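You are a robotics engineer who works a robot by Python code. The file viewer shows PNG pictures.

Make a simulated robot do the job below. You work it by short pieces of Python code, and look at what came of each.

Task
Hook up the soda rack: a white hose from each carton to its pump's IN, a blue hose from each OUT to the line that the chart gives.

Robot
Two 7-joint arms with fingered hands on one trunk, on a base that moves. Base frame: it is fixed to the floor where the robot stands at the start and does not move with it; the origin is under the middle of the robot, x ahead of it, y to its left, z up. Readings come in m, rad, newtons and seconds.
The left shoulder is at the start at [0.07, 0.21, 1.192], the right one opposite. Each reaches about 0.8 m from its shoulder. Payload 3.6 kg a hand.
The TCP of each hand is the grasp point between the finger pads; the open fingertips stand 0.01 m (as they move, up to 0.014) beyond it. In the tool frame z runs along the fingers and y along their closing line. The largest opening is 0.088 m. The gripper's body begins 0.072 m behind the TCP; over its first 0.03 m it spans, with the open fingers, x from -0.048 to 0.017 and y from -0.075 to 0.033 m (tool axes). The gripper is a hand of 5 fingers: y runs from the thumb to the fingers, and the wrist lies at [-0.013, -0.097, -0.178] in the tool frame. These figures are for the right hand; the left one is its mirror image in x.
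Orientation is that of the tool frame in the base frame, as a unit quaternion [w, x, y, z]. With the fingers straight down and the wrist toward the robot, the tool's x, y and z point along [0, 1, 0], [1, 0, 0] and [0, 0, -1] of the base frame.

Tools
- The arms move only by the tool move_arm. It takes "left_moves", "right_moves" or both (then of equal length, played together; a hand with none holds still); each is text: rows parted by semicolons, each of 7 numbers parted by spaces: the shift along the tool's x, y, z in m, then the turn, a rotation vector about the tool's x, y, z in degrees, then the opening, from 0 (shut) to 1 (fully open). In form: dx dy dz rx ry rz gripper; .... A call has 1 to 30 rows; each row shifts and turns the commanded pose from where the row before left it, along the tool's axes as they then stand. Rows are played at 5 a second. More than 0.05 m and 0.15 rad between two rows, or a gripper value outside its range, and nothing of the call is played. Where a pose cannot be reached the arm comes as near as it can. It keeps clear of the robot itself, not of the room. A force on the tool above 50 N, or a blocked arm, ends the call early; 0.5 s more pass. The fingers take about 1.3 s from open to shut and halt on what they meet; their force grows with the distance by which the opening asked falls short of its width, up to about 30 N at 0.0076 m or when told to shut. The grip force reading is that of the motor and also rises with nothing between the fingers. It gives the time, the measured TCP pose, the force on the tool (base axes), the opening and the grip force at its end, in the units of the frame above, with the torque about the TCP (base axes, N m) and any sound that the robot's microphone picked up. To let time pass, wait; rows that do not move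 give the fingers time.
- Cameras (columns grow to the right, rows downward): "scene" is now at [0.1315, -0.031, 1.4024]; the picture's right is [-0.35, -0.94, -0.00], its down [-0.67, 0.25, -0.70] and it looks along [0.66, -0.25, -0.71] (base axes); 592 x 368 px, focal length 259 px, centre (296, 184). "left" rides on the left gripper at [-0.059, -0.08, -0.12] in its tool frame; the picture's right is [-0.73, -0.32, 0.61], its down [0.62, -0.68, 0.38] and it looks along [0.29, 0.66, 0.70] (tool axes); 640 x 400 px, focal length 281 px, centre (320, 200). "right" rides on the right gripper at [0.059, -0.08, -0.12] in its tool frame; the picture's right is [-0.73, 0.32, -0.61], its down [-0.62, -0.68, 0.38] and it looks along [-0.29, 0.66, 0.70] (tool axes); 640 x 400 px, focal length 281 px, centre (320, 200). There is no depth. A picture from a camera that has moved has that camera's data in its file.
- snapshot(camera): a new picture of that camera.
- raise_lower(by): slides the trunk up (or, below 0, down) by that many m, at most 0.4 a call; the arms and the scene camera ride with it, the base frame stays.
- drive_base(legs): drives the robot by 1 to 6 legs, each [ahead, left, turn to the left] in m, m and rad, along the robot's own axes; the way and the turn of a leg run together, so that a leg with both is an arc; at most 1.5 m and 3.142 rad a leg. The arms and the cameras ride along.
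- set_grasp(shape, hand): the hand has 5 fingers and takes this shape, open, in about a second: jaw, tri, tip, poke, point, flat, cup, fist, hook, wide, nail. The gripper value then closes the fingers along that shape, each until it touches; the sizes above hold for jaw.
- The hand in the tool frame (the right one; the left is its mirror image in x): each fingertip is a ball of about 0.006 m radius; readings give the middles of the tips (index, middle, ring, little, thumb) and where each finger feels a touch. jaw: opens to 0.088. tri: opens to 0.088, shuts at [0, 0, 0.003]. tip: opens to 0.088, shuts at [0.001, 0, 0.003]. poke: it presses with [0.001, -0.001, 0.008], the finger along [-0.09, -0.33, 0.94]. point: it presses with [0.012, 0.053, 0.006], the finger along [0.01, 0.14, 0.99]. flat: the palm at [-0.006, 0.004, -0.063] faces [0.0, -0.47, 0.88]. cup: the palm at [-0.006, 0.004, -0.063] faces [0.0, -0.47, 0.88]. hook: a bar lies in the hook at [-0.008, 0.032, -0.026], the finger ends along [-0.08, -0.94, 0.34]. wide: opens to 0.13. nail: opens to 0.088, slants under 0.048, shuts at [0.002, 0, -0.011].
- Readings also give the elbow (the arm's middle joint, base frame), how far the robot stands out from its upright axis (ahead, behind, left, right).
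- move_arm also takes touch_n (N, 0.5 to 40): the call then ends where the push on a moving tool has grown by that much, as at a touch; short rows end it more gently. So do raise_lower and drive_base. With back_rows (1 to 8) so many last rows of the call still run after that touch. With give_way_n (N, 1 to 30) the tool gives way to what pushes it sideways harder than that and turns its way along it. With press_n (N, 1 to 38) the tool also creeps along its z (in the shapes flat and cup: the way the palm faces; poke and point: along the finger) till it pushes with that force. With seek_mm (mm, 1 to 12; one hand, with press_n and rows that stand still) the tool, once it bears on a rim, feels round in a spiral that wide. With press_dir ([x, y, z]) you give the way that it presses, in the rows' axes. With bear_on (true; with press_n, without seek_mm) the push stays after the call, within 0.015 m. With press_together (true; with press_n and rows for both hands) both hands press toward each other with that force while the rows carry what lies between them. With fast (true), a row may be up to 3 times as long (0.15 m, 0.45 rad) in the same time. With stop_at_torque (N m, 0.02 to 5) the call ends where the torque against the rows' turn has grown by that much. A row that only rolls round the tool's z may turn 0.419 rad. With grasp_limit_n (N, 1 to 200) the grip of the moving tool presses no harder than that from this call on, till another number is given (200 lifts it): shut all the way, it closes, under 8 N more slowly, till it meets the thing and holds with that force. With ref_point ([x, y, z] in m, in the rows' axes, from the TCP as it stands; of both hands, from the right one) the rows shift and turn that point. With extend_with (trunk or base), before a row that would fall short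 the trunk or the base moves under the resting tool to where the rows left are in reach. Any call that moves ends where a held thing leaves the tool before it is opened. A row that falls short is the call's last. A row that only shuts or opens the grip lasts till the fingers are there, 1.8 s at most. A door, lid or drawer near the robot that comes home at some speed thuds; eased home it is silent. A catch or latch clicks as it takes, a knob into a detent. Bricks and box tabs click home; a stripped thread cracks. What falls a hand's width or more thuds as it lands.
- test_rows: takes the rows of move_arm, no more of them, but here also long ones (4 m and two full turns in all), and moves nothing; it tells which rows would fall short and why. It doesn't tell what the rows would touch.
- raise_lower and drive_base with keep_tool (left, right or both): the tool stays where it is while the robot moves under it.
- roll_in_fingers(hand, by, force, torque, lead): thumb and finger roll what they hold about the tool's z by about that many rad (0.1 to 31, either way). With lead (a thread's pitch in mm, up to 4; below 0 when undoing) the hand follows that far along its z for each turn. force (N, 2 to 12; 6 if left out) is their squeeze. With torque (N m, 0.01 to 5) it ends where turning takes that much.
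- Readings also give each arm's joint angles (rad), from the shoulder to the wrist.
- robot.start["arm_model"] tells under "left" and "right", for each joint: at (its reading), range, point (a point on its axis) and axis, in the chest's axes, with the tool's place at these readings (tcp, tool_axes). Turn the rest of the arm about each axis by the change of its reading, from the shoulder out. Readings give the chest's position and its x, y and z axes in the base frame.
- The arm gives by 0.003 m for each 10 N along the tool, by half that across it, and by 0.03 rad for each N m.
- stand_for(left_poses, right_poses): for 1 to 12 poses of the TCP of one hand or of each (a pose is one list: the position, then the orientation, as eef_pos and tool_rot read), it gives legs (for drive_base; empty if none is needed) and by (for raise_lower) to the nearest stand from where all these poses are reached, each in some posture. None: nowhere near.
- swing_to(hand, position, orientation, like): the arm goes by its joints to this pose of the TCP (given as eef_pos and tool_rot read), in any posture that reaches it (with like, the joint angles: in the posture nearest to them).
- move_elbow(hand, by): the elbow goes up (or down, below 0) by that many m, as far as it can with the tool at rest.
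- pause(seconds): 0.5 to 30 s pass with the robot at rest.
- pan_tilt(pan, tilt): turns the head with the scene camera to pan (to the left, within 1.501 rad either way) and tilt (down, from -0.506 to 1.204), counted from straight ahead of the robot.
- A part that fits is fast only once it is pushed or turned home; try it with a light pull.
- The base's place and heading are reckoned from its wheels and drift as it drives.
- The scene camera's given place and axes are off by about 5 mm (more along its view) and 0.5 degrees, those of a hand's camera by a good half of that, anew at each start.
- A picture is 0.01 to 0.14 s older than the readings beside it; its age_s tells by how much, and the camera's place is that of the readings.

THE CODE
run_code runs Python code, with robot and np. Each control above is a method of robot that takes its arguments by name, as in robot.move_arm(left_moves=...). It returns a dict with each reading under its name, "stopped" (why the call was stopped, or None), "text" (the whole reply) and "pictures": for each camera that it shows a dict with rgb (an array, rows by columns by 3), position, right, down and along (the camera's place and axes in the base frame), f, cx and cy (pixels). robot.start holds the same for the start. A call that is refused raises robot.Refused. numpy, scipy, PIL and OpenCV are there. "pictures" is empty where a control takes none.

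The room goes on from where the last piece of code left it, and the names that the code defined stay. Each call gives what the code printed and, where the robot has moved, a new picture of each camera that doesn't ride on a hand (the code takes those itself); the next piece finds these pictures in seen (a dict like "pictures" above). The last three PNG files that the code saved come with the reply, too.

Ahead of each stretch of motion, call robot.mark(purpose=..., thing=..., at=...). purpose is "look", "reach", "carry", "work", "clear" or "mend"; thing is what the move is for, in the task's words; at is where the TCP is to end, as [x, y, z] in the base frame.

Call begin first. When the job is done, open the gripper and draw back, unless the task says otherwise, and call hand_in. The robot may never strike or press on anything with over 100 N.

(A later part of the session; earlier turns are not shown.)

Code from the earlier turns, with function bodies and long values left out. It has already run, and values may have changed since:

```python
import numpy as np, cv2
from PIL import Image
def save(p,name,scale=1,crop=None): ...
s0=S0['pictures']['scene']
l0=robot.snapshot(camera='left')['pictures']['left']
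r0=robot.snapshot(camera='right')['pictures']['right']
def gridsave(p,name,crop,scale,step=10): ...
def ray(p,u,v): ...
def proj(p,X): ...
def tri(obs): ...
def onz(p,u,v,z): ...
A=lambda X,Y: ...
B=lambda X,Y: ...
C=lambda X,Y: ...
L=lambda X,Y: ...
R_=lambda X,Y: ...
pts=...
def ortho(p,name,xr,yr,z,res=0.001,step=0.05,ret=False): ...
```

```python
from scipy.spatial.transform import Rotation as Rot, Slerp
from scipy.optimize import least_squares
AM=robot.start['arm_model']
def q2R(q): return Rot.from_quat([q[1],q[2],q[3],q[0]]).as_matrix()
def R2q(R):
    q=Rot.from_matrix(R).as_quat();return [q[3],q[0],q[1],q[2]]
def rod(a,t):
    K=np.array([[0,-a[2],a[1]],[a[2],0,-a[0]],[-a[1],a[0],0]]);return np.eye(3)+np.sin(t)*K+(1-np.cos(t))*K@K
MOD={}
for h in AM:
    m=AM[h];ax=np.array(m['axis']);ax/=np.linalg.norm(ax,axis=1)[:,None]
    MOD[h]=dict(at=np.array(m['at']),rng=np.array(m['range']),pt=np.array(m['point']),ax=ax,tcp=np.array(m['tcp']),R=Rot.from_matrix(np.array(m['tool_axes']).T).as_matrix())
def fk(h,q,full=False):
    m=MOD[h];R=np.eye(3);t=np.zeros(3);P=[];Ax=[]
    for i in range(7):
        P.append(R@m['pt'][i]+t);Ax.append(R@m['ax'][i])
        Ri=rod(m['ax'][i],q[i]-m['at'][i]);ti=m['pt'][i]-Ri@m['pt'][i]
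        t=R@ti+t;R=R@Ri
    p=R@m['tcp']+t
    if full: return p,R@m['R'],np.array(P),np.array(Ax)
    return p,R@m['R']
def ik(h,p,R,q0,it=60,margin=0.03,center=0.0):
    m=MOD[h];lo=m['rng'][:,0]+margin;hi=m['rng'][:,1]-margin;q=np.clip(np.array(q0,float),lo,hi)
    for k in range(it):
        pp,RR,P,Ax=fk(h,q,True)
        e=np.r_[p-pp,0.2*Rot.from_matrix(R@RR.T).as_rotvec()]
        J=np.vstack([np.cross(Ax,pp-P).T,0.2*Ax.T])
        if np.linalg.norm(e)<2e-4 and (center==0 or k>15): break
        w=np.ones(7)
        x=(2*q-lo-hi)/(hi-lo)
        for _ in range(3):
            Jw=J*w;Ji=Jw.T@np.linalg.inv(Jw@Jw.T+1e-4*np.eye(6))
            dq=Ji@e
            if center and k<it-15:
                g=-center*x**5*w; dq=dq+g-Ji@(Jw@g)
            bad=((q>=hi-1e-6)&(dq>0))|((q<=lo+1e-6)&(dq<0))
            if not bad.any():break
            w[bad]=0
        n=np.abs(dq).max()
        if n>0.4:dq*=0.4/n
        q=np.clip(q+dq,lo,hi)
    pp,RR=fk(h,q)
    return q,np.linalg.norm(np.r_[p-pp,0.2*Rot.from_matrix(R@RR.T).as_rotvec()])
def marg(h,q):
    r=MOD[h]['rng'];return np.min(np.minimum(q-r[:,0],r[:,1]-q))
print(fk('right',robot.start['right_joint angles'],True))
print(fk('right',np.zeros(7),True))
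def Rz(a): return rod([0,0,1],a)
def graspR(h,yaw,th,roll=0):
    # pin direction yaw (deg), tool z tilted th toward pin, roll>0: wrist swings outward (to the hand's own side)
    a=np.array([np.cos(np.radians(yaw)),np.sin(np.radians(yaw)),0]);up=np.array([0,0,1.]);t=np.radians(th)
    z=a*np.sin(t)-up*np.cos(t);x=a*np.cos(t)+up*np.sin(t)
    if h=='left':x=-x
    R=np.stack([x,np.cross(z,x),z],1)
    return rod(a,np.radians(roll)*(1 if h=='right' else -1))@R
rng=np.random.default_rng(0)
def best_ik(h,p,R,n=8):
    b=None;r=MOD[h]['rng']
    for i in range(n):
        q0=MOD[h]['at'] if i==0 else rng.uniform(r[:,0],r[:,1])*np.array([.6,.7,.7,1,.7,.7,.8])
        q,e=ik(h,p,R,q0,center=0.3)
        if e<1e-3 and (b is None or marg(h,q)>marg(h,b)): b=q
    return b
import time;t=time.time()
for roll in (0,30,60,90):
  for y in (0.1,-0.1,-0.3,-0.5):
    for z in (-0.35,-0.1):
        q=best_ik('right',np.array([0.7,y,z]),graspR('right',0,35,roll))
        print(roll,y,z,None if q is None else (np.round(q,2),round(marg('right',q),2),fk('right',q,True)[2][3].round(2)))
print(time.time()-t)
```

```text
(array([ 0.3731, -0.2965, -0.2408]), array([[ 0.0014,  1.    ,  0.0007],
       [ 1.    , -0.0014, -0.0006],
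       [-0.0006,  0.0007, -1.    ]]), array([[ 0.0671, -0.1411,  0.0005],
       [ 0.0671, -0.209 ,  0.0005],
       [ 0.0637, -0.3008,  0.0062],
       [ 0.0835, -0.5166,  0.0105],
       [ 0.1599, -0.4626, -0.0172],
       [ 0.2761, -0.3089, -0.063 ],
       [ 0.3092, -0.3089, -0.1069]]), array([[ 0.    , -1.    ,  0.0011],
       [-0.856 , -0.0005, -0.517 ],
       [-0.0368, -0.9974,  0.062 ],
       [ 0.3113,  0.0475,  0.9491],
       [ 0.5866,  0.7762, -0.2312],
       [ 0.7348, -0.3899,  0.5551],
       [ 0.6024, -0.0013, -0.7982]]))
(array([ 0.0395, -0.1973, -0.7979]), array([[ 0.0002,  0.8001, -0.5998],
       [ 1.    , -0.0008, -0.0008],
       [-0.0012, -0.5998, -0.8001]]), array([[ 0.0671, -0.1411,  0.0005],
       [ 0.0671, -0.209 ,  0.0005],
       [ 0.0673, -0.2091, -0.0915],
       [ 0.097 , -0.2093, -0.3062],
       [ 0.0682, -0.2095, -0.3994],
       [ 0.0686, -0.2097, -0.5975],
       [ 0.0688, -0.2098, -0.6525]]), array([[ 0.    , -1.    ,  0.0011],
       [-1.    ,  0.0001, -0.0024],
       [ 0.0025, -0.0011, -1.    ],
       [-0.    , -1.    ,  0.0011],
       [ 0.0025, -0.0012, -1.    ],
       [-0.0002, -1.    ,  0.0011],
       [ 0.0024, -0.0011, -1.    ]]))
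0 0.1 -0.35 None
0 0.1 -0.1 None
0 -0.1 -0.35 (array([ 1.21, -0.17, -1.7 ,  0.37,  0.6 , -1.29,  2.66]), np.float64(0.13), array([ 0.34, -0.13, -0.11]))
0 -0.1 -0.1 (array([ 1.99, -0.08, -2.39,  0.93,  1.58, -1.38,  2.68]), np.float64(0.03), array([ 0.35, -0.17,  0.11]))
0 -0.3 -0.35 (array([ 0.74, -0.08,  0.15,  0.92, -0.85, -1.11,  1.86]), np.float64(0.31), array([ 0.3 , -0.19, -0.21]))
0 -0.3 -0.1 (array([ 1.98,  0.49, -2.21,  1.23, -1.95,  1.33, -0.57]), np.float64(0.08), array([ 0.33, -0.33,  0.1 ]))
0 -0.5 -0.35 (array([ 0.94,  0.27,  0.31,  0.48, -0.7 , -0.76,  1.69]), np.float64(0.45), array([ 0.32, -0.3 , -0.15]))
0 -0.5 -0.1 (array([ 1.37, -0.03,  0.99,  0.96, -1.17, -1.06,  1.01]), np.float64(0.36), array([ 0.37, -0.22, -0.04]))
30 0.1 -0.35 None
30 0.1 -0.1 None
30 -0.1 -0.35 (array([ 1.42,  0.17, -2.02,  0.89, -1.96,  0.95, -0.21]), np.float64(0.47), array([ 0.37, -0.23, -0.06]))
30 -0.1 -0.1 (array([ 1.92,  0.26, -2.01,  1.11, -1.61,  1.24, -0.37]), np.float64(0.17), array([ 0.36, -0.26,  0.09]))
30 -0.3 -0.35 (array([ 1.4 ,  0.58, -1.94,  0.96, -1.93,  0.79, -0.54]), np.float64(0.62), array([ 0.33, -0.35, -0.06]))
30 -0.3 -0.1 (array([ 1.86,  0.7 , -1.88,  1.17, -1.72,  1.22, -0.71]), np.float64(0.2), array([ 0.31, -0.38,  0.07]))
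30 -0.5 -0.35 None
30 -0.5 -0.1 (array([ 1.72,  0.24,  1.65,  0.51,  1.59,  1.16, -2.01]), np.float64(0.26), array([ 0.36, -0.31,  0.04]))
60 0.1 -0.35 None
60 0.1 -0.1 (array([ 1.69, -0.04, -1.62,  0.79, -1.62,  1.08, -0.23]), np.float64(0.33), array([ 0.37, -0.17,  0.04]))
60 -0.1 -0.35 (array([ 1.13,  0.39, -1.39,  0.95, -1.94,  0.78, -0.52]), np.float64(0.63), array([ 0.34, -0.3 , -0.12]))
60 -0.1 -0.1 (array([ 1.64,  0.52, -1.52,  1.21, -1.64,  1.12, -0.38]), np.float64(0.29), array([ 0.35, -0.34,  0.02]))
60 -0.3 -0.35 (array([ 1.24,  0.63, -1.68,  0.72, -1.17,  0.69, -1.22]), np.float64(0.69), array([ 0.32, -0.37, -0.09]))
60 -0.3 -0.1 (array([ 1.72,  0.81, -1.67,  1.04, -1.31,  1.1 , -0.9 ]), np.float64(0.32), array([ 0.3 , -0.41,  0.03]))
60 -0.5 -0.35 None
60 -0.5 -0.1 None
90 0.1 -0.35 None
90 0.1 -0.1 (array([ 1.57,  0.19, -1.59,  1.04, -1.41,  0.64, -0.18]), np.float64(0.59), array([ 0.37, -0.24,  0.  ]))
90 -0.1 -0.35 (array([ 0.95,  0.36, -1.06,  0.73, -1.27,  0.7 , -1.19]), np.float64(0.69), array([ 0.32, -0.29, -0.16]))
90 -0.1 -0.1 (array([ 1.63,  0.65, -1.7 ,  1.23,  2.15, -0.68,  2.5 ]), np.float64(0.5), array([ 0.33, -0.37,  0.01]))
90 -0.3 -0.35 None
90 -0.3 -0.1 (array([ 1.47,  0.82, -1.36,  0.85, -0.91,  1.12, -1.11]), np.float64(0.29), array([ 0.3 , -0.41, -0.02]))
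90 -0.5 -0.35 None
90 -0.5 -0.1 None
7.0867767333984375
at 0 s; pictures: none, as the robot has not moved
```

```python
def rodb(a,t):
    K=np.array([[0,-a[2],a[1]],[a[2],0,-a[0]],[-a[1],a[0],0]])
    return np.eye(3)+np.sin(t)[:,None,None]*K+(1-np.cos(t))[:,None,None]*(K@K)
def fkb(h,Q):
    m=MOD[h];N=len(Q);R=np.tile(np.eye(3),(N,1,1));t=np.zeros((N,3));P=[];Ax=[]
    for i in range(7):
        P.append(R@m['pt'][i]+t);Ax.append(R@m['ax'][i])
        Ri=rodb(m['ax'][i],Q[:,i]-m['at'][i]);ti=m['pt'][i]-Ri@m['pt'][i]
        t=np.einsum('nij,nj->ni',R,ti)+t;R=R@Ri
    return R@m['tcp']+t,R@m['R'],np.stack(P,1),np.stack(Ax,1)
def ikb(h,p,R,Q0,it=50,center=0.25,lim=None):
    m=MOD[h];r=m['rng'] if lim is None else lim;lo=r[:,0]+0.02;hi=r[:,1]-0.02;Q=np.clip(Q0.copy(),lo,hi)
    for k in range(it):
        pp,RR,P,Ax=fkb(h,Q)
        e=np.c_[p-pp,0.2*Rot.from_matrix(R@RR.transpose(0,2,1)).as_rotvec()]
        J=np.concatenate([np.cross(Ax,pp[:,None]-P),0.2*Ax],2).transpose(0,2,1)
        w=np.ones_like(Q)
        g=center*(np.exp(-(Q-lo)/0.25)-np.exp(-(hi-Q)/0.25))*(k<it-10)
        for _ in range(2):
            Jw=J*w[:,None,:];Ji=Jw.transpose(0,2,1)@np.linalg.inv(Jw@Jw.transpose(0,2,1)+1e-4*np.eye(6))
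            gw=g*w
            dq=np.einsum('nij,nj->ni',Ji,e-np.einsum('nij,nj->ni',Jw,gw))+gw
            w[((Q>=hi-1e-6)&(dq>0))|((Q<=lo+1e-6)&(dq<0))]=0
        dq*=np.minimum(1,0.4/(np.abs(dq).max(1)+1e-9))[:,None]
        Q=np.clip(Q+dq,lo,hi)
    pp,RR,P,Ax=fkb(h,Q)
    E=np.linalg.norm(np.c_[p-pp,0.2*Rot.from_matrix(R@RR.transpose(0,2,1)).as_rotvec()],axis=1)
    M=np.min(np.minimum(Q-m['rng'][:,0],m['rng'][:,1]-Q),1)
    return Q,E,M
SEEDS=np.array([[1.2,0.5,-1.2,1.4,0.7,-1.0,1.2],[0.7,0.3,-0.3,1.4,0,-0.8,1.8],[1.2,0.6,-1.5,1.2,-1.9,0.8,-0.5],[1.0,0.6,-1.0,1.4,0.5,-0.5,0],[1.3,0.8,-1.5,1.4,1.5,-0.9,2.4],[1.2,0.8,-1.2,1.4,0.5,-1,-1.2]])
def scan(h,poses,seeds=SEEDS,lim=None):
    n=len(poses);k=len(seeds)
    p=np.repeat(np.array([a for a,b in poses]),k,0);R=np.repeat(np.array([b for a,b in poses]),k,0)
    Q,E,M=ikb(h,p,R,np.tile(seeds,(n,1)),lim=lim)
    M=np.where(E<1.5e-3,M,-1).reshape(n,k);i=M.argmax(1)
    return Q.reshape(n,k,7)[np.arange(n),i],M.max(1)
t=time.time()
yaws=list(range(-90,271,30))
for dz in (-0.40,-0.52):
  print('pick dz',dz,'yaws',yaws)
  for x in (0.35,0.5,0.65):
    for y in (0.2,0,-0.2,-0.4):
        Q,M=scan('right',[(np.array([x,y,dz]),graspR('right',yw,35)) for yw in yaws])
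        print(x,y,' '.join('  . ' if m<0 else '%4.2f'%m for m in M))
print(time.time()-t)
```

```text
pick dz -0.4 yaws [-90, -60, -30, 0, 30, 60, 90, 120, 150, 180, 210, 240, 270]
0.35 0.2   .    .    .    .    .  0.11 0.36 0.57 0.50 0.24   .    .    . 
0.35 0   .    .    .    .  0.19 0.37 0.36 0.51 0.76 0.44 0.18   .    . 
0.35 -0.2 0.02   .    .  0.16 0.21 0.23 0.37 0.59 0.53 0.25 0.10 0.02 0.02
0.35 -0.4   .    .  0.11 0.31 0.37 0.21 0.83 0.43 0.09   .    .    .    . 
0.5 0.2   .    .    .    .    .  0.19 0.40 0.40   .    .    .    .    . 
0.5 0   .    .    .  0.02 0.16 0.34 0.78 0.95 0.47   .    .    .    . 
0.5 -0.2   .    .    .  0.12 0.29 0.61 0.81 0.70 0.22   .    .    .    . 
0.5 -0.4   .  0.02 0.14 0.28 0.59 0.92 0.74 0.15   .    .    .    .    . 
0.65 0.2   .    .    .    .    .    .    .    .    .    .    .    .    . 
0.65 0   .    .    .    .  0.32 0.62 0.68   .    .    .    .    .    . 
0.65 -0.2   .    .    .  0.19 0.40 0.90 0.89   .    .    .    .    .    . 
0.65 -0.4   .    .  0.28 0.44 0.76 0.83   .    .    .    .    .    .    . 
pick dz -0.52 yaws [-90, -60, -30, 0, 30, 60, 90, 120, 150, 180, 210, 240, 270]
0.35 0.2   .    .    .    .    .  0.18 0.40 0.45 0.30   .    .    .    . 
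0.35 0   .    .    .  0.02 0.29 0.60 0.80 0.94 0.80 0.48   .    .    . 
0.35 -0.2 0.02 0.02 0.02 0.30 0.60 0.68 0.81 0.85 0.66 0.28 0.05 0.02 0.02
0.35 -0.4 0.03 0.04 0.27 0.55 0.60 0.64 0.90 0.43   .    .    .    .  0.03
0.5 0.2   .    .    .    .    .    .  0.16   .    .    .    .    .    . 
0.5 0   .    .    .  0.02 0.30 0.59 0.82 0.73   .    .    .    .    . 
0.5 -0.2   .    .  0.03 0.28 0.56 0.93 1.17 0.66   .    .    .    .    . 
0.5 -0.4   .  0.05 0.30 0.52 0.88 1.08 0.50   .    .    .    .    .    . 
0.65 0.2   .    .    .    .    .    .    .    .    .    .    .    .    . 
0.65 0   .    .    .    .    .    .    .    .    .    .    .    .    . 
0.65 -0.2   .    .    .    .  0.61 0.60   .    .    .    .    .    .    . 
0.65 -0.4   .    .    .    .    .    .    .    .    .    .    .    .    . 
2.4231064319610596
at 0 s; pictures: none, as the robot has not moved
```

```python
ys=[0.2,0.1,0,-0.1,-0.2,-0.3,-0.4,-0.5]
for roll in (0,25,50,75):
 print('roll',roll,ys)
 for x in (0.6,0.7):
  for dz in (-0.5,-0.35,-0.2,-0.08):
    Q,M=scan('right',[(np.array([x,y,dz]),graspR('right',0,35,roll)) for y in ys])
    print('  ',x,dz,' '.join('  . ' if m<0 else '%4.2f'%m for m in M))
```

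```text
roll 0 [0.2, 0.1, 0, -0.1, -0.2, -0.3, -0.4, -0.5]
   0.6 -0.5   .    .    .  0.19 0.30 0.41 0.54 0.57
   0.6 -0.35   .    .  0.02 0.04 0.08 0.17 0.27 0.37
   0.6 -0.2   .    .  0.02 0.06 0.07 0.06 0.11 0.25
   0.6 -0.08   .    .  0.02 0.05 0.06 0.04 0.03 0.13
   0.7 -0.5   .    .    .    .    .    .    .    . 
   0.7 -0.35   .    .    .  0.17 0.20 0.30 0.46 0.45
   0.7 -0.2   .    .    .  0.04 0.11 0.17 0.26 0.41
   0.7 -0.08   .    .    .  0.02 0.07 0.11 0.17 0.28
roll 25 [0.2, 0.1, 0, -0.1, -0.2, -0.3, -0.4, -0.5]
   0.6 -0.5   .    .  0.25 0.45 0.40 0.47 0.65 0.37
   0.6 -0.35   .  0.12 0.24 0.28 0.33 0.41 0.54 0.69
   0.6 -0.2   .  0.14 0.23 0.25 0.25 0.25 0.30 0.38
   0.6 -0.08   .  0.09 0.19 0.21 0.19 0.16 0.16 0.20
   0.7 -0.5   .    .    .    .    .    .    .    . 
   0.7 -0.35   .    .  0.09 0.38 0.45 0.53 0.63   . 
   0.7 -0.2   .    .  0.20 0.27 0.31 0.35 0.40 0.45
   0.7 -0.08   .    .  0.10 0.19 0.22 0.24 0.26 0.28
roll 50 [0.2, 0.1, 0, -0.1, -0.2, -0.3, -0.4, -0.5]
   0.6 -0.5   .  0.05 0.51 0.50 0.61 0.94 0.57   . 
   0.6 -0.35 0.02 0.41 0.51 0.55 0.61 0.70 0.73 0.68
   0.6 -0.2 0.12 0.41 0.44 0.44 0.44 0.44 0.44 0.40
   0.6 -0.08 0.11 0.36 0.39 0.38 0.33 0.29 0.24 0.20
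   0.7 -0.5   .    .    .    .    .    .    .    . 
   0.7 -0.35   .    .  0.47 0.63 0.66 0.67 0.18   . 
   0.7 -0.2   .  0.24 0.44 0.47 0.48 0.47 0.42   . 
   0.7 -0.08   .  0.21 0.34 0.37 0.36 0.32 0.25   . 
roll 75 [0.2, 0.1, 0, -0.1, -0.2, -0.3, -0.4, -0.5]
   0.6 -0.5   .  0.28 0.63 0.85 0.81 0.43   .    . 
   0.6 -0.35 0.28 0.56 0.64 0.87 0.89 0.80 0.68   . 
   0.6 -0.2 0.38 0.63 0.64 0.67 0.68 0.71 0.53 0.24
   0.6 -0.08 0.38 0.57 0.56 0.64 0.59 0.46 0.31 0.07
   0.7 -0.5   .    .    .    .    .    .    .    . 
   0.7 -0.35   .  0.20 0.61 0.80 0.71 0.28   .    . 
   0.7 -0.2   .  0.48 0.66 0.64 0.64 0.57   .    . 
   0.7 -0.08   .  0.49 0.59 0.61 0.55 0.39 0.03   .
at 0 s; pictures: none, as the robot has not moved
```

```python
for z in (0.05,0.15,0.25): print(onz(r0,2,392,z))
print(tri([(s0,755/3,950/3),R_(143,413)]), tri([(s0,822/3,935/3),R_(204,470)]),tri([(s0,716/3,890/3),R_(117,300)]))
robot.mark(purpose='look',thing='room between the base and the table',at=[0.379,-0.298,0.95])
r=robot.pan_tilt(pan=-0.13,tilt=1.15)
s1=robot.snapshot(camera='scene')['pictures']['scene']
save(s1,'a.png',3)
print(r['text'])
```

```text
[ 0.1899 -0.1705  0.05  ]
[ 0.2007 -0.1772  0.15  ]
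[ 0.2115 -0.1839  0.25  ]
(array([0.5671, 0.0169, 0.1428]), [array([0.4, 0.8]), array([ 0.8, -1.3])]) (array([ 0.5488, -0.0851,  0.1447]), [array([0.8, 1.2]), array([ 1.1, -2.2])]) (array([0.5616, 0.036 , 0.4138]), [array([0. , 0.1]), array([ 0.2, -0.2])])
time_s: 1.2
left_eef_pos: [0.5788, 0.037, 1.0509]
left_tool_rot: [-0.002, 0.707, 0.707, 0.001]
left_contact_force: [0.3, -0.5, 0.5]
left_wrist_torque: [-0.03, 0.0, -0.03]
left_gripper_width: 0.0877
left_grip_force: 0.1
left_shape: jaw
left_fingertips: [[-0.005, 0.049, 0.0017], [0.0093, 0.0499, 0.0037], [0.0228, 0.0501, 0.0], [0.0362, 0.0482, -0.0159], [0.0, -0.0504, 0.001]]
left_joint angles: [1.646, 0.447, -1.548, 1.686, 1.03, -1.414, 1.276]
left_elbow: [0.3565, 0.3164, 1.2114]
right_eef_pos: [0.3789, -0.2988, 0.9489]
right_tool_rot: [-0.003, 0.708, 0.706, 0.0]
right_contact_force: [-0.5, 0.4, 0.1]
right_wrist_torque: [0.02, 0.01, -0.01]
right_gripper_width: 0.0876
right_grip_force: 0.1
right_shape: jaw
right_fingertips: [[0.005, 0.049, 0.0015], [-0.0088, 0.0499, 0.0034], [-0.0235, 0.0497, 0.0002], [-0.0358, 0.0482, -0.0163], [0.0002, -0.0504, 0.0008]]
right_joint angles: [0.543, 1.644, -0.857, 2.513, 0.747, -1.0, 1.168]
right_elbow: [0.0871, -0.5184, 1.2013]
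trunk travel left (down, up): [-0.728, 0.212]
robot x, y, heading: [0.0008, 0.0017, -0.003]
stands out: [0.644, 0.267, 0.375, 0.587]
chest position: [0.0032, -0.0018, 1.1926]
chest axes: [[1.0, 0.0, -0.0024], [0.0, 1.0, 0.0011], [0.0024, -0.0011, 1.0]]
head pan, tilt: [-0.129, 1.148]
at 1 s; pictures: scene, a.png
```

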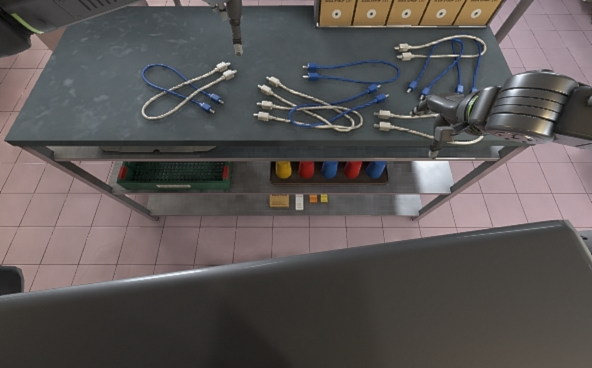

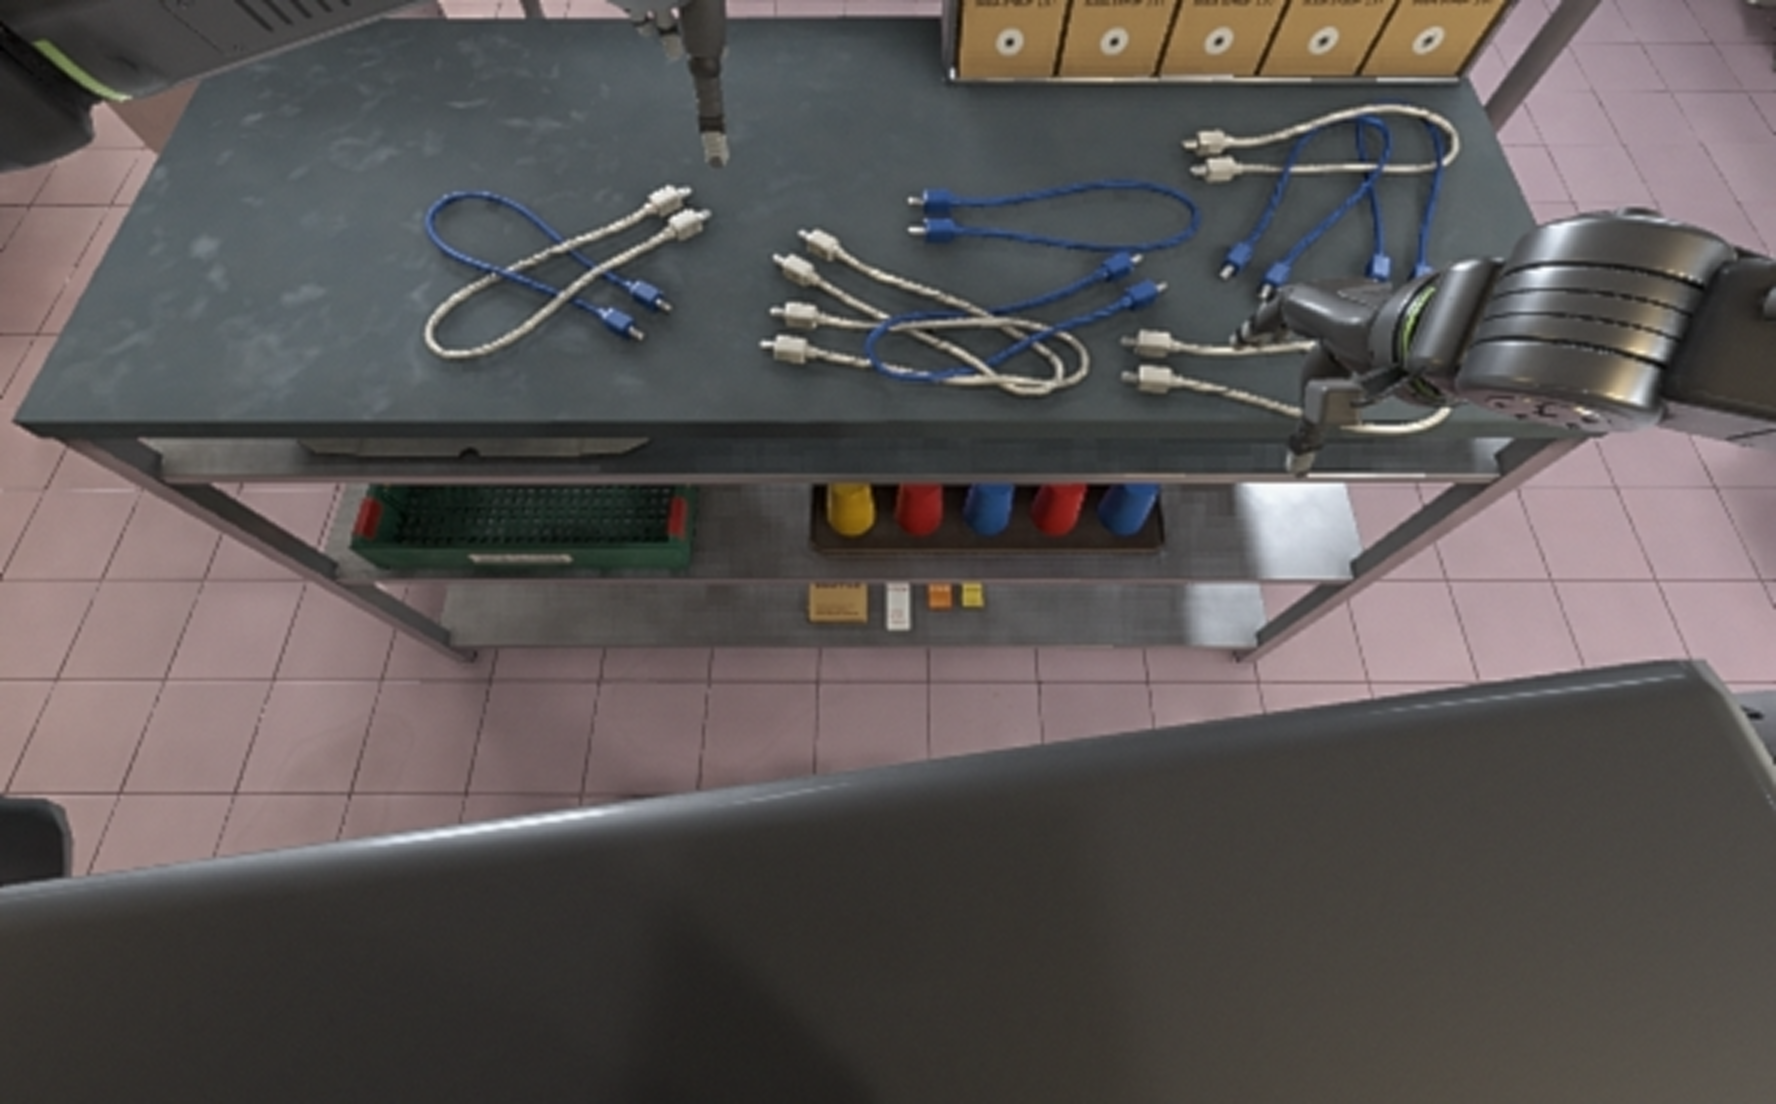

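```python
print({k:v for k,v in s1.items() if k!='rgb'})
for u,v in ((640,797),(900,768),(1200,725),(300,845)):
    print([onz(s1,u/3,v/3,z) for z in (0.0,0.15,0.3)])
print('edge',[onz(s1,u/3,v/3,0.79) for u,v in ((18,421),(800,421),(1300,421),(1470,85),(1530,215),(950,82))])
print('legs',onz(s1,470/3,661/3,0),onz(s1,1242/3,661/3,0))
gridsave(s1,'a.png',(160,235,300,285),8)
gridsave(r0,'b.png',(0,300,100,400),6)
```

```text
{'position': array([ 0.114 , -0.0094,  1.3765]), 'right': array([-0.1293, -0.9916, -0.0007]), 'down': array([-0.9054,  0.1183, -0.4077]), 'along': array([ 0.4044, -0.052 , -0.9131]), 'f': 259.1, 'cx': 296.0, 'cy': 184.0, 'age_s': 0.029}
[array([0.3259, 0.3893, 0.    ]), array([0.3028, 0.3459, 0.15  ]), array([0.2797, 0.3024, 0.3   ])]
[array([ 0.3162, -0.0556,  0.    ]), array([ 0.2942, -0.0505,  0.15  ]), array([ 0.2722, -0.0455,  0.3   ])]
[array([ 0.321 , -0.5902,  0.    ]), array([ 0.2984, -0.5269,  0.15  ]), array([ 0.2759, -0.4636,  0.3   ])]
[array([0.3217, 0.9494, 0.    ]), array([0.2991, 0.8449, 0.15  ]), array([0.2765, 0.7404, 0.3   ])]
edge [array([0.6018, 0.7122, 0.79  ]), array([0.5111, 0.0186, 0.79  ]), array([ 0.4531, -0.4242,  0.79  ]), array([ 0.8609, -0.7686,  0.79  ]), array([ 0.6633, -0.7434,  0.79  ]), array([ 0.9424, -0.1877,  0.79  ])]
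legs [0.6064 0.6971 0.    ] [ 0.424  -0.7001  0.    ]
at 1 s; pictures: a.png, b.png
```

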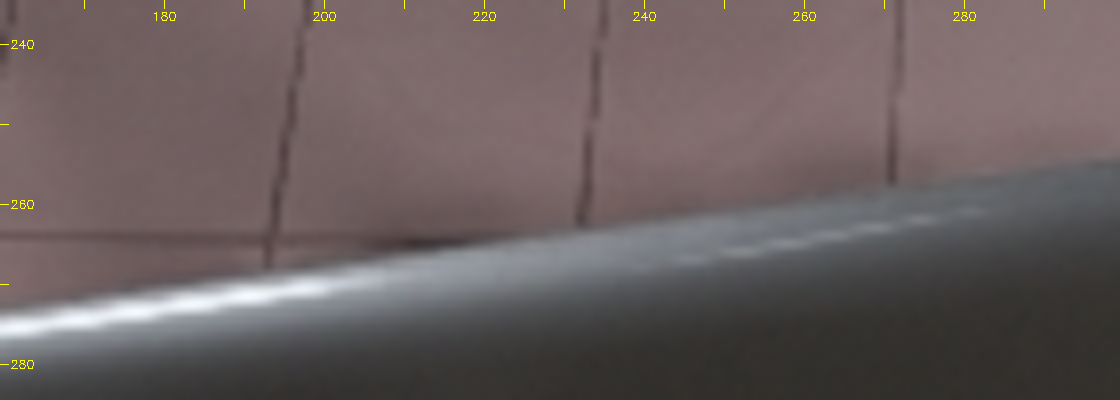

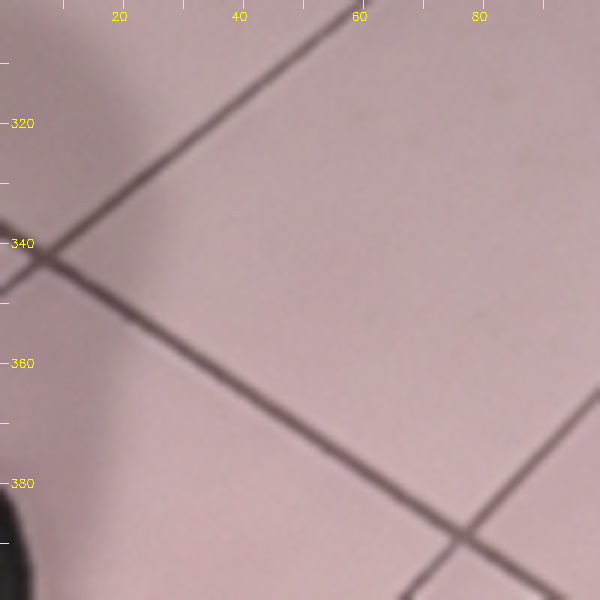

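```python
robot.mark(purpose='reach',thing='white hose in front of the rack',at=[0.80,-0.445,0.80])
r=robot.drive_base(legs=[[0.182,-0.2325,-0.126]])
print(r['stopped'],r['robot x, y, heading'],r['stands out'],r['chest position'])
r=robot.pan_tilt(pan=-0.1,tilt=0.84)
r=robot.set_grasp(shape='tri',hand='right')
print(r['text'])
ST=r
s2=robot.snapshot(camera='scene')['pictures']['scene']
r2=robot.snapshot(camera='right')['pictures']['right']
l2=robot.snapshot(camera='left')['pictures']['left']
save(s2,'a.png',3);save(r2,'b.png',2);save(l2,'c.png',2)
```

```text
None [0.1605, -0.2419, -0.132] [0.643, 0.267, 0.376, 0.586] [0.1614, -0.245, 1.1916]
time_s: 6.1
left_eef_pos: [0.7397, -0.2806, 1.0516]
left_tool_rot: [-0.001, 0.752, 0.659, 0.0]
left_contact_force: [-0.8, -0.4, 0.1]
left_wrist_torque: [0.05, -0.01, 0.0]
left_gripper_width: 0.0877
left_grip_force: 0.2
left_shape: jaw
left_fingertips: [[-0.005, 0.049, 0.0017], [0.0093, 0.0499, 0.0037], [0.0228, 0.0501, 0.0], [0.0362, 0.0482, -0.0159], [0.0, -0.0504, 0.001]]
left_joint angles: [1.646, 0.447, -1.548, 1.686, 1.03, -1.414, 1.276]
left_elbow: [0.5555, 0.0227, 1.2146]
right_eef_pos: [0.4957, -0.589, 0.9479]
right_tool_rot: [-0.003, 0.752, 0.66, 0.001]
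right_contact_force: [0.3, -0.2, 0.0]
right_wrist_torque: [-0.02, 0.04, -0.04]
right_gripper_width: 0.0862
right_grip_force: 0.1
right_shape: tri
right_fingertips: [[0.0073, 0.0488, 0.0021], [-0.0073, 0.05, 0.0021], [-0.022, -0.0057, -0.0422], [-0.0314, -0.0075, -0.0477], [0.0002, -0.0504, 0.0008]]
right_joint angles: [0.541, 1.642, -0.859, 2.513, 0.744, -1.002, 1.171]
right_elbow: [0.1793, -0.7674, 1.2046]
trunk travel left (down, up): [-0.728, 0.212]
robot x, y, heading: [0.1605, -0.2419, -0.132]
stands out: [0.644, 0.267, 0.376, 0.587]
chest position: [0.1617, -0.2455, 1.1915]
chest axes: [[0.9915, -0.1297, -0.0024], [0.1297, 0.9915, 0.0011], [0.0022, -0.0014, 1.0]]
head pan, tilt: [-0.098, 0.841]
at 6 s; pictures: scene, a.png, b.png, c.png
```

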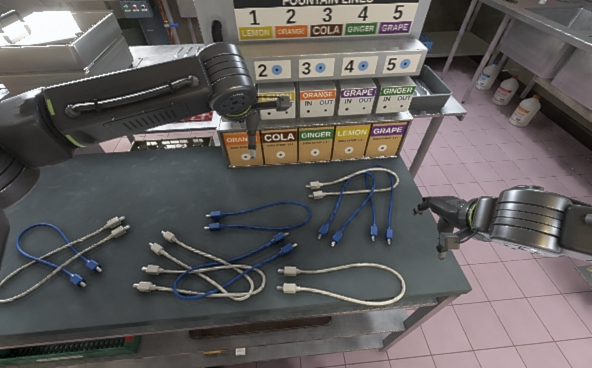

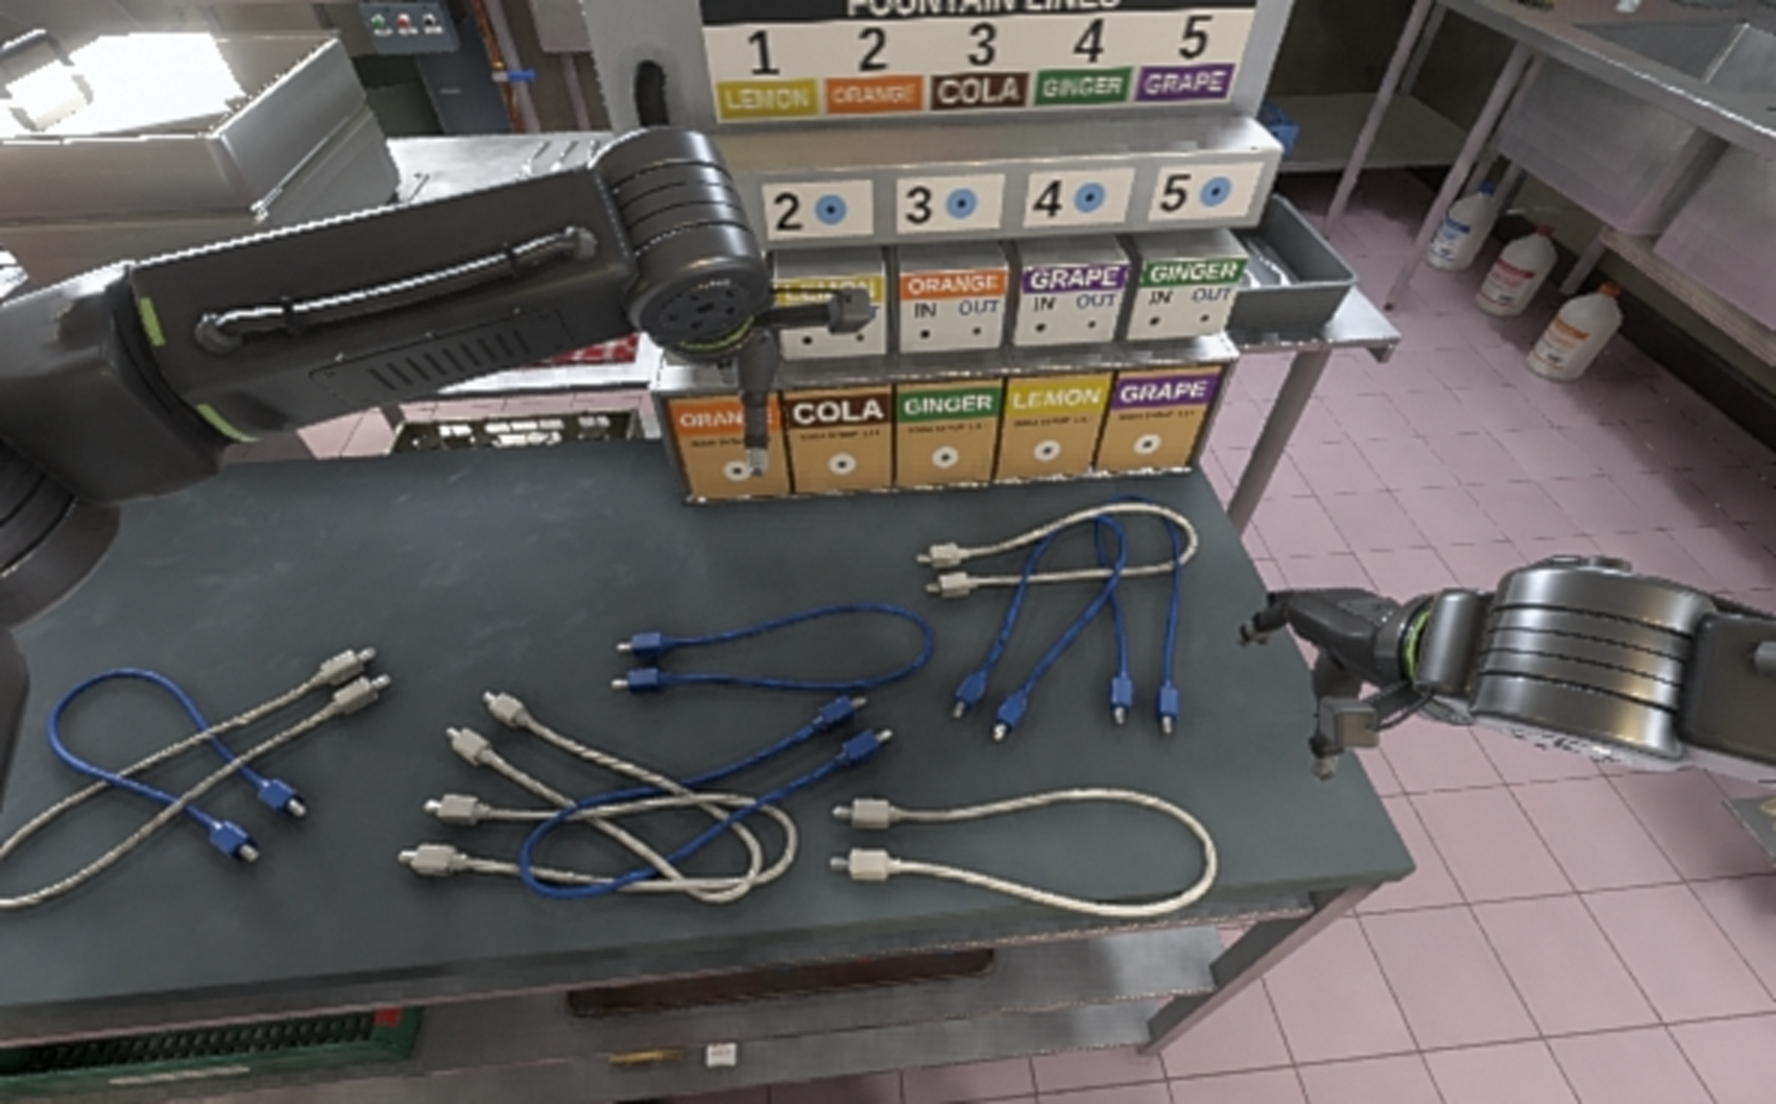

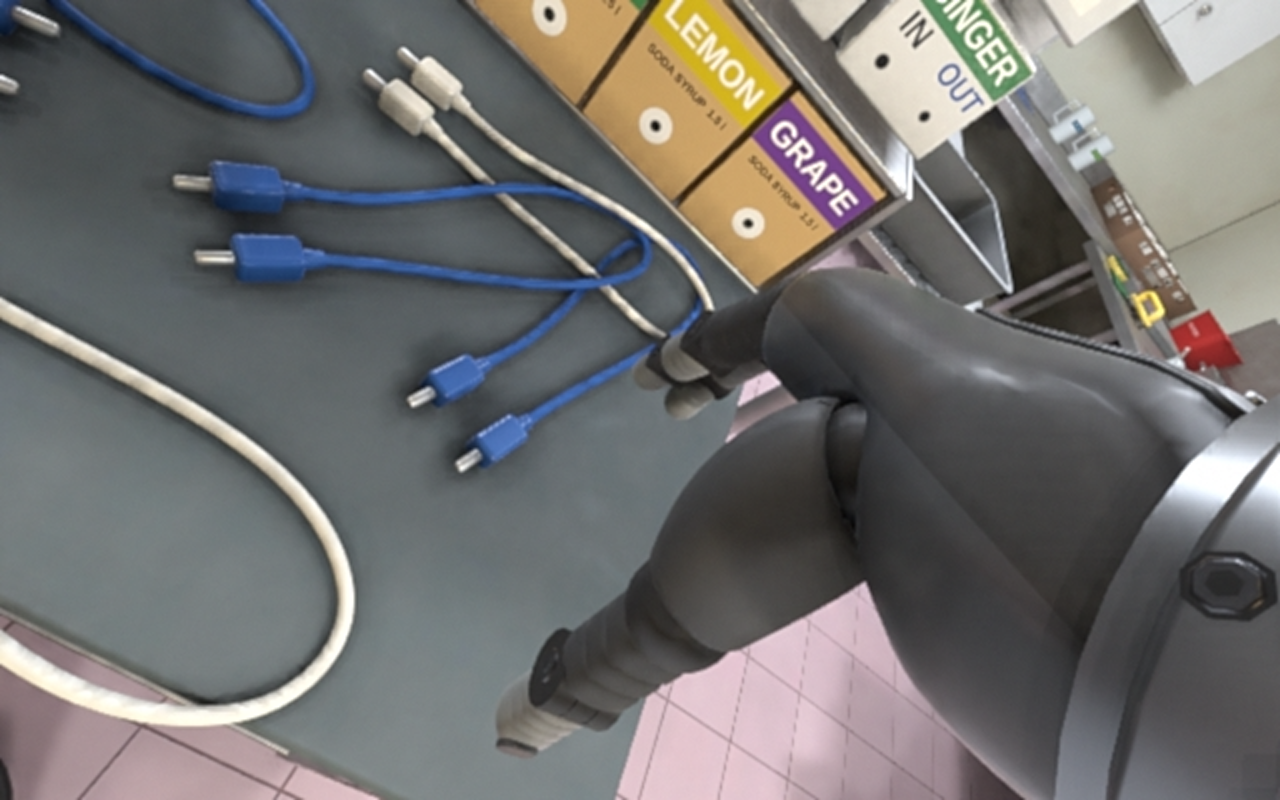

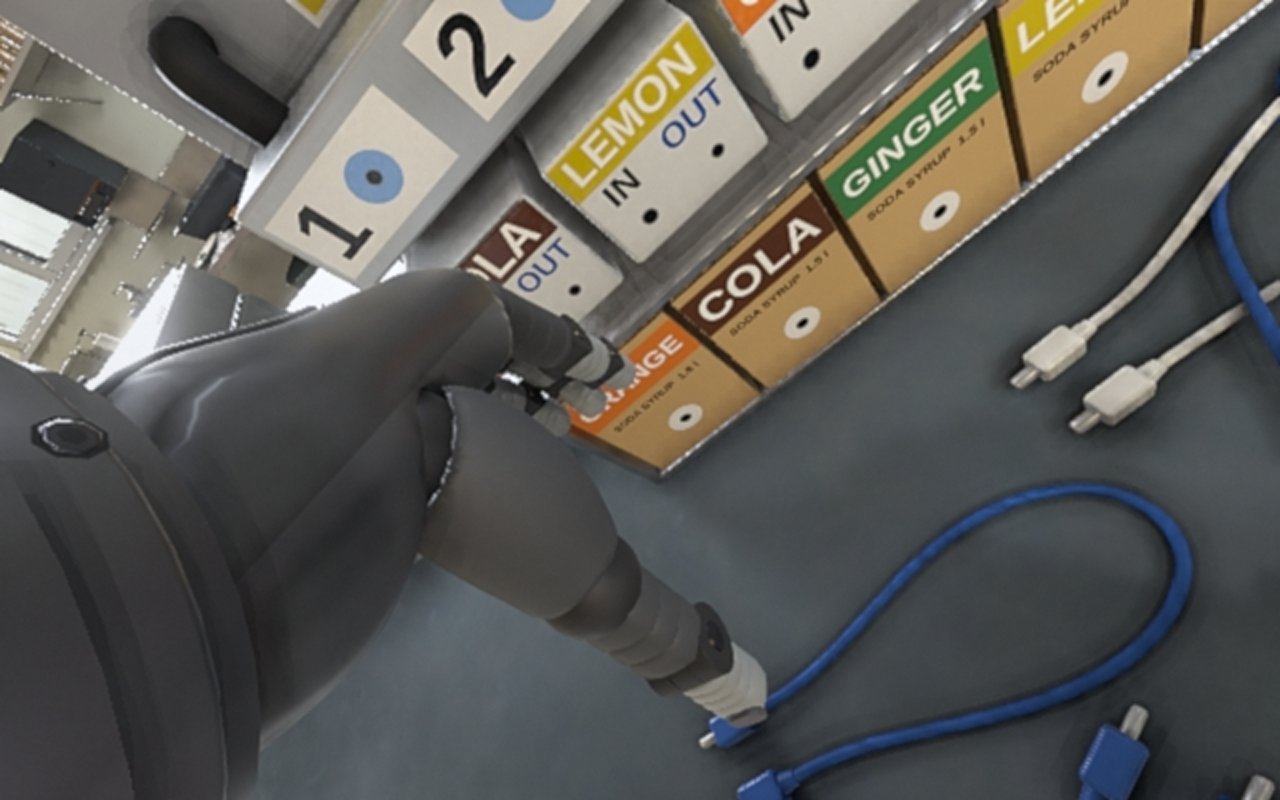

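```python
from scipy import ndimage as ndi
NAMES=['c%d'%i for i in range(1,6)]+['i%d'%i for i in range(1,6)]+['o%d'%i for i in range(1,6)]+['l%d'%i for i in range(1,6)]
# rack frame: origin at carton 3's socket (x into the rack, y left), z absolute
G0=np.array([0.11,0.848, 0.014,0.9905,0.0245,-0.0245, 0.029,1.1045,-0.005])
def sock_local(G):
    d,zc,xp,zp,yi,yo,xl,zl,yl=G;P={}
    for i in range(5):
        y=-(i-2)*d
        P['c%d'%(i+1)]=np.array([0,y,zc]);P['i%d'%(i+1)]=np.array([xp,y+yi,zp]);P['o%d'%(i+1)]=np.array([xp,y+yo,zp]);P['l%d'%(i+1)]=np.array([xl,y+yl,zl])
    return P
def r2w(st,P): return np.asarray(P)@Rz(st[2]).T+np.array([st[0],st[1],st[3] if len(st)>3 else 0])
def w2r(st,P): return (np.asarray(P)-np.array([st[0],st[1],st[3] if len(st)>3 else 0]))@Rz(st[2])
CAL={c:np.zeros(6) for c in ('scene','left','right')}
def cor(p,cam,c=None):
    c=CAL[cam] if c is None else c
    R=np.stack([p['right'],p['down'],p['along']],1);U,_,Vt=np.linalg.svd(R);R=U@Vt
    R2=R@Rot.from_rotvec(c[3:]).as_matrix()
    q=dict(p);q['position']=p['position']+R@c[:3];q['right'],q['down'],q['along']=R2.T
    return q
def dot(p,uv,rad_px,search=5):
    g=p['rgb'].astype(float).max(2) 
    H,W=g.shape;u,v=uv
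    m=int(search+3*rad_px+3)
    if not(3<u<W-3 and 3<v<H-3): return None
    gs=ndi.gaussian_filter(g,max(0.7,rad_px*0.6));gb=ndi.gaussian_filter(g,max(1.6,rad_px*1.6))
    Y,X=np.mgrid[0:H,0:W]+0.5
    sc=np.where((X-u)**2+(Y-v)**2<search**2,gb-gs,-1e3);k=np.unravel_index(sc.argmax(),sc.shape)
    if sc[k]<14: return None
    c=np.array([X[k],Y[k]])
    for _ in range(4):
        d=np.hypot(X-c[0],Y-c[1]);ring=(d>rad_px*1.3+0.8)&(d<rad_px*1.3+2.2)
        bg=np.median(g[ring]);ins=d<rad_px*1.3+1.0
        if np.percentile(g[ring],10)<0.7*bg or bg<110: return None
        w=np.clip(bg*0.9-g,0,None)*ins
        if w.sum()<=0: return None
        c=np.array([(w*X).sum(),(w*Y).sum()])/w.sum()
    return c
OBS=[];STANDS=[np.array([0.886,-0.461,-0.129,0]),np.array([0.886,-0.461,-0.129,0])];GEO=G0.copy()
def detect(p,cam,si,search=5,skip=()):
    q=cor(p,cam);o={}
    for k,P in sock_local(GEO).items():
        if k in skip: continue
        X=r2w(STANDS[si],P);z=(X-q['position'])@q['along']
        if z<0.05: continue
        c=dot(p,proj(q,X),0.0036*p['f']/z,search)
        if c is not None:o[k]=c
    return o
def addobs(p,cam,si,search=5,skip=()):
    o=detect(p,cam,si,search,skip);OBS.append(dict(p=p,cam=cam,si=si,o=o));return o
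for p,cam,si in ((s0,'scene',0),(s1,'scene',0),(r0,'right',0),(l0,'left',0),(s2,'scene',1),(r2,'right',1),(l2,'left',1)):
    o=addobs(p,cam,si,7)
    print(cam,si,{k:np.round(v-proj(p,r2w(STANDS[si],sock_local(GEO)[k])),1).tolist() for k,v in o.items()})
```

```text
scene 0 {'c1': [0.5, 0.4], 'i1': [0.4, 0.3], 'o1': [0.3, 0.3], 'l1': [0.2, 0.3], 'c2': [0.4, 0.3], 'i2': [0.3, 0.2], 'o2': [0.5, 0.1], 'l2': [0.3, 0.2], 'c3': [0.5, 0.2], 'i3': [0.3, 0.1], 'o3': [0.4, 0.1], 'l3': [0.3, 0.1], 'c4': [0.5, 0.2], 'i4': [0.4, 0.0], 'o4': [0.4, 0.1], 'l4': [0.3, 0.1], 'c5': [0.5, 0.2], 'i5': [0.5, 0.1], 'o5': [0.5, 0.0], 'l5': [0.4, 0.1]}
scene 0 {'c1': [-0.1, 0.1], 'c2': [0.0, -0.0], 'c3': [0.0, -0.2], 'c4': [-0.0, -0.1], 'c5': [0.1, -0.2]}
right 0 {'c1': [-0.5, 1.2], 'c2': [-0.5, 0.7], 'i2': [-0.9, 0.7], 'o2': [-0.8, 0.5], 'c3': [-0.4, 0.4], 'i3': [-0.7, 0.2], 'o3': [-0.5, 0.1], 'l3': [-1.0, -0.0], 'i4': [-0.4, -0.0], 'o4': [-0.2, -0.1], 'l4': [-0.6, -0.3], 'i5': [-0.1, -0.2], 'o5': [0.1, -0.2], 'l5': [-0.1, -0.4]}
left 0 {'c1': [-1.3, -0.5]}
scene 1 {'c1': [3.2, -0.6], 'c2': [3.0, -0.3], 'i2': [3.4, -0.5], 'l2': [3.5, -0.4], 'c3': [3.0, -0.4], 'i3': [3.3, -0.4], 'o3': [3.3, -0.5], 'l3': [3.4, -0.5], 'c4': [3.1, -0.4], 'i4': [3.2, -0.3], 'o4': [3.3, -0.5], 'l4': [3.4, -0.5], 'c5': [3.1, -0.3], 'i5': [3.3, -0.4], 'o5': [3.6, -0.4], 'l5': [3.6, -0.5]}
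right 1 {'c4': [3.2, 5.7], 'c5': [2.7, 4.8], 'i5': [2.9, 6.2], 'o5': [2.9, 5.8]}
left 1 {'c4': [2.2, -8.1]}
at 6 s; pictures: none, as the robot has not moved
```

```python
def ba(verbose=True,fixcal=False):
    global GEO
    cams=['scene','left','right'];ns=len(STANDS)
    def unpack(x): return x[:9],{c:x[9+6*i:15+6*i] for i,c in enumerate(cams)},x[27:27+4*ns].reshape(ns,4),x[27+4*ns:].reshape(-1,6)
    def res(x,split=False):
        G,cal,st,dv=unpack(x);L_=sock_local(G);out=[]
        for j,ob in enumerate(OBS):
            if not ob['o']: out.append(np.zeros(0));continue
            q=cor(ob['p'],ob['cam'],cal[ob['cam']]+dv[j])
            X=r2w(st[ob['si']],np.array([L_[k] for k in ob['o']]))
            out.append((proj(q,X)-np.array(list(ob['o'].values()))).ravel()/0.15)
        if split:return out
        pr=[cal['scene']/np.r_[.004,.004,.006,[.007]*3]]+[cal[c]/np.r_[.0022,.0022,.003,[.004]*3] for c in cams[1:]]
        return np.concatenate(out+pr+[st[:,3]/0.0003,(dv/np.r_[[.0004]*3,[.001]*3]).ravel()])
    x0=np.r_[GEO,np.concatenate([CAL[c] for c in cams]),np.ravel(STANDS),np.zeros(6*len(OBS))]
    s=least_squares(res,x0,loss='soft_l1',f_scale=2,x_scale=1e-3)
    G,cal,st,dv=unpack(s.x);GEO=G.copy()
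    for c in cams:CAL[c]=cal[c].copy()
    for i in range(ns):STANDS[i]=st[i].copy()
    for j,ob in enumerate(OBS):ob['dv']=dv[j].copy()
    if verbose:
        sd=np.sqrt(np.diag(np.linalg.inv(s.jac.T@s.jac)))
        print('GEO',G,sd[:9])
        for i,c in enumerate(cams):print(c,cal[c],sd[9+6*i:15+6*i])
        print('stands',st,sd[27:27+4*ns])
        print('rms',[round(float(np.sqrt(np.mean(o**2))*0.15),2) if len(o) else None for o in res(s.x,True)])
ba()
for ob in OBS[4:]: ob['o']=detect(ob['p'],ob['cam'],ob['si'],4);print(list(ob['o']))
ba()
```

```text
GEO [ 0.1116  0.8408  0.0134  0.9862  0.025  -0.0248  0.0283  1.1018 -0.0048] [0.0009 0.0042 0.0007 0.0033 0.0003 0.0003 0.0009 0.0027 0.0003]
scene [-0.0001  0.0002  0.0004  0.0027 -0.0018  0.0038] [0.0024 0.0023 0.0026 0.0027 0.0021 0.0023]
left [-0.0005  0.0023 -0.0016  0.0004 -0.0019  0.0003] [0.002  0.0022 0.0027 0.0034 0.0038 0.0037]
right [ 0.0016 -0.0004  0.0039 -0.0003 -0.0013  0.0057] [0.0017 0.0018 0.0029 0.0027 0.0024 0.0023]
stands [[ 0.8979 -0.4682 -0.1329 -0.0001]
 [ 0.8958 -0.4729 -0.138   0.0001]] [0.0059 0.0038 0.003  0.0003 0.0046 0.0023 0.0035 0.0003]
rms [0.05, 0.05, 0.03, 0.04, 0.05, 0.05, 0.03]
['c1', 'c2', 'i2', 'l2', 'c3', 'i3', 'o3', 'l3', 'c4', 'i4', 'o4', 'l4', 'c5', 'i5', 'o5', 'l5']
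['c3', 'c4', 'c5', 'i5', 'o5']
['c1', 'o1', 'l1', 'c2', 'i2', 'o2', 'c3', 'i3', 'c4']
GEO [ 0.1118  0.8395  0.0133  0.9851  0.025  -0.0249  0.0283  1.1009 -0.0048] [0.0008 0.0037 0.0005 0.0028 0.0003 0.0002 0.0007 0.0024 0.0002]
scene [ 0.0002  0.0007  0.0008  0.0031 -0.0019  0.0041] [0.0021 0.002  0.0025 0.0025 0.0019 0.002 ]
left [-0.0009  0.0023 -0.0022 -0.0006 -0.0014 -0.0002] [0.0018 0.0019 0.0026 0.0027 0.0022 0.0022]
right [ 0.0016 -0.0004  0.0049 -0.0011 -0.0012  0.0066] [0.0017 0.0017 0.0025 0.0026 0.0023 0.0021]
stands [[ 0.8994 -0.4694 -0.1335 -0.0001]
 [ 0.897  -0.4737 -0.1383  0.0001]] [0.0054 0.0034 0.0028 0.0003 0.0042 0.002  0.0028 0.0003]
rms [0.05, 0.05, 0.03, 0.04, 0.05, 0.04, 0.02]
at 6 s; pictures: none, as the robot has not moved
```

```python
gridsave(l2,'a.png',(495,150,595,225),12,5)
gridsave(r2,'b.png',(75,15,245,150),8,5)
gridsave(l2,'c.png',(150,60,400,160),6,5)
```

```text
at 6 s; pictures: a.png, b.png, c.png
```

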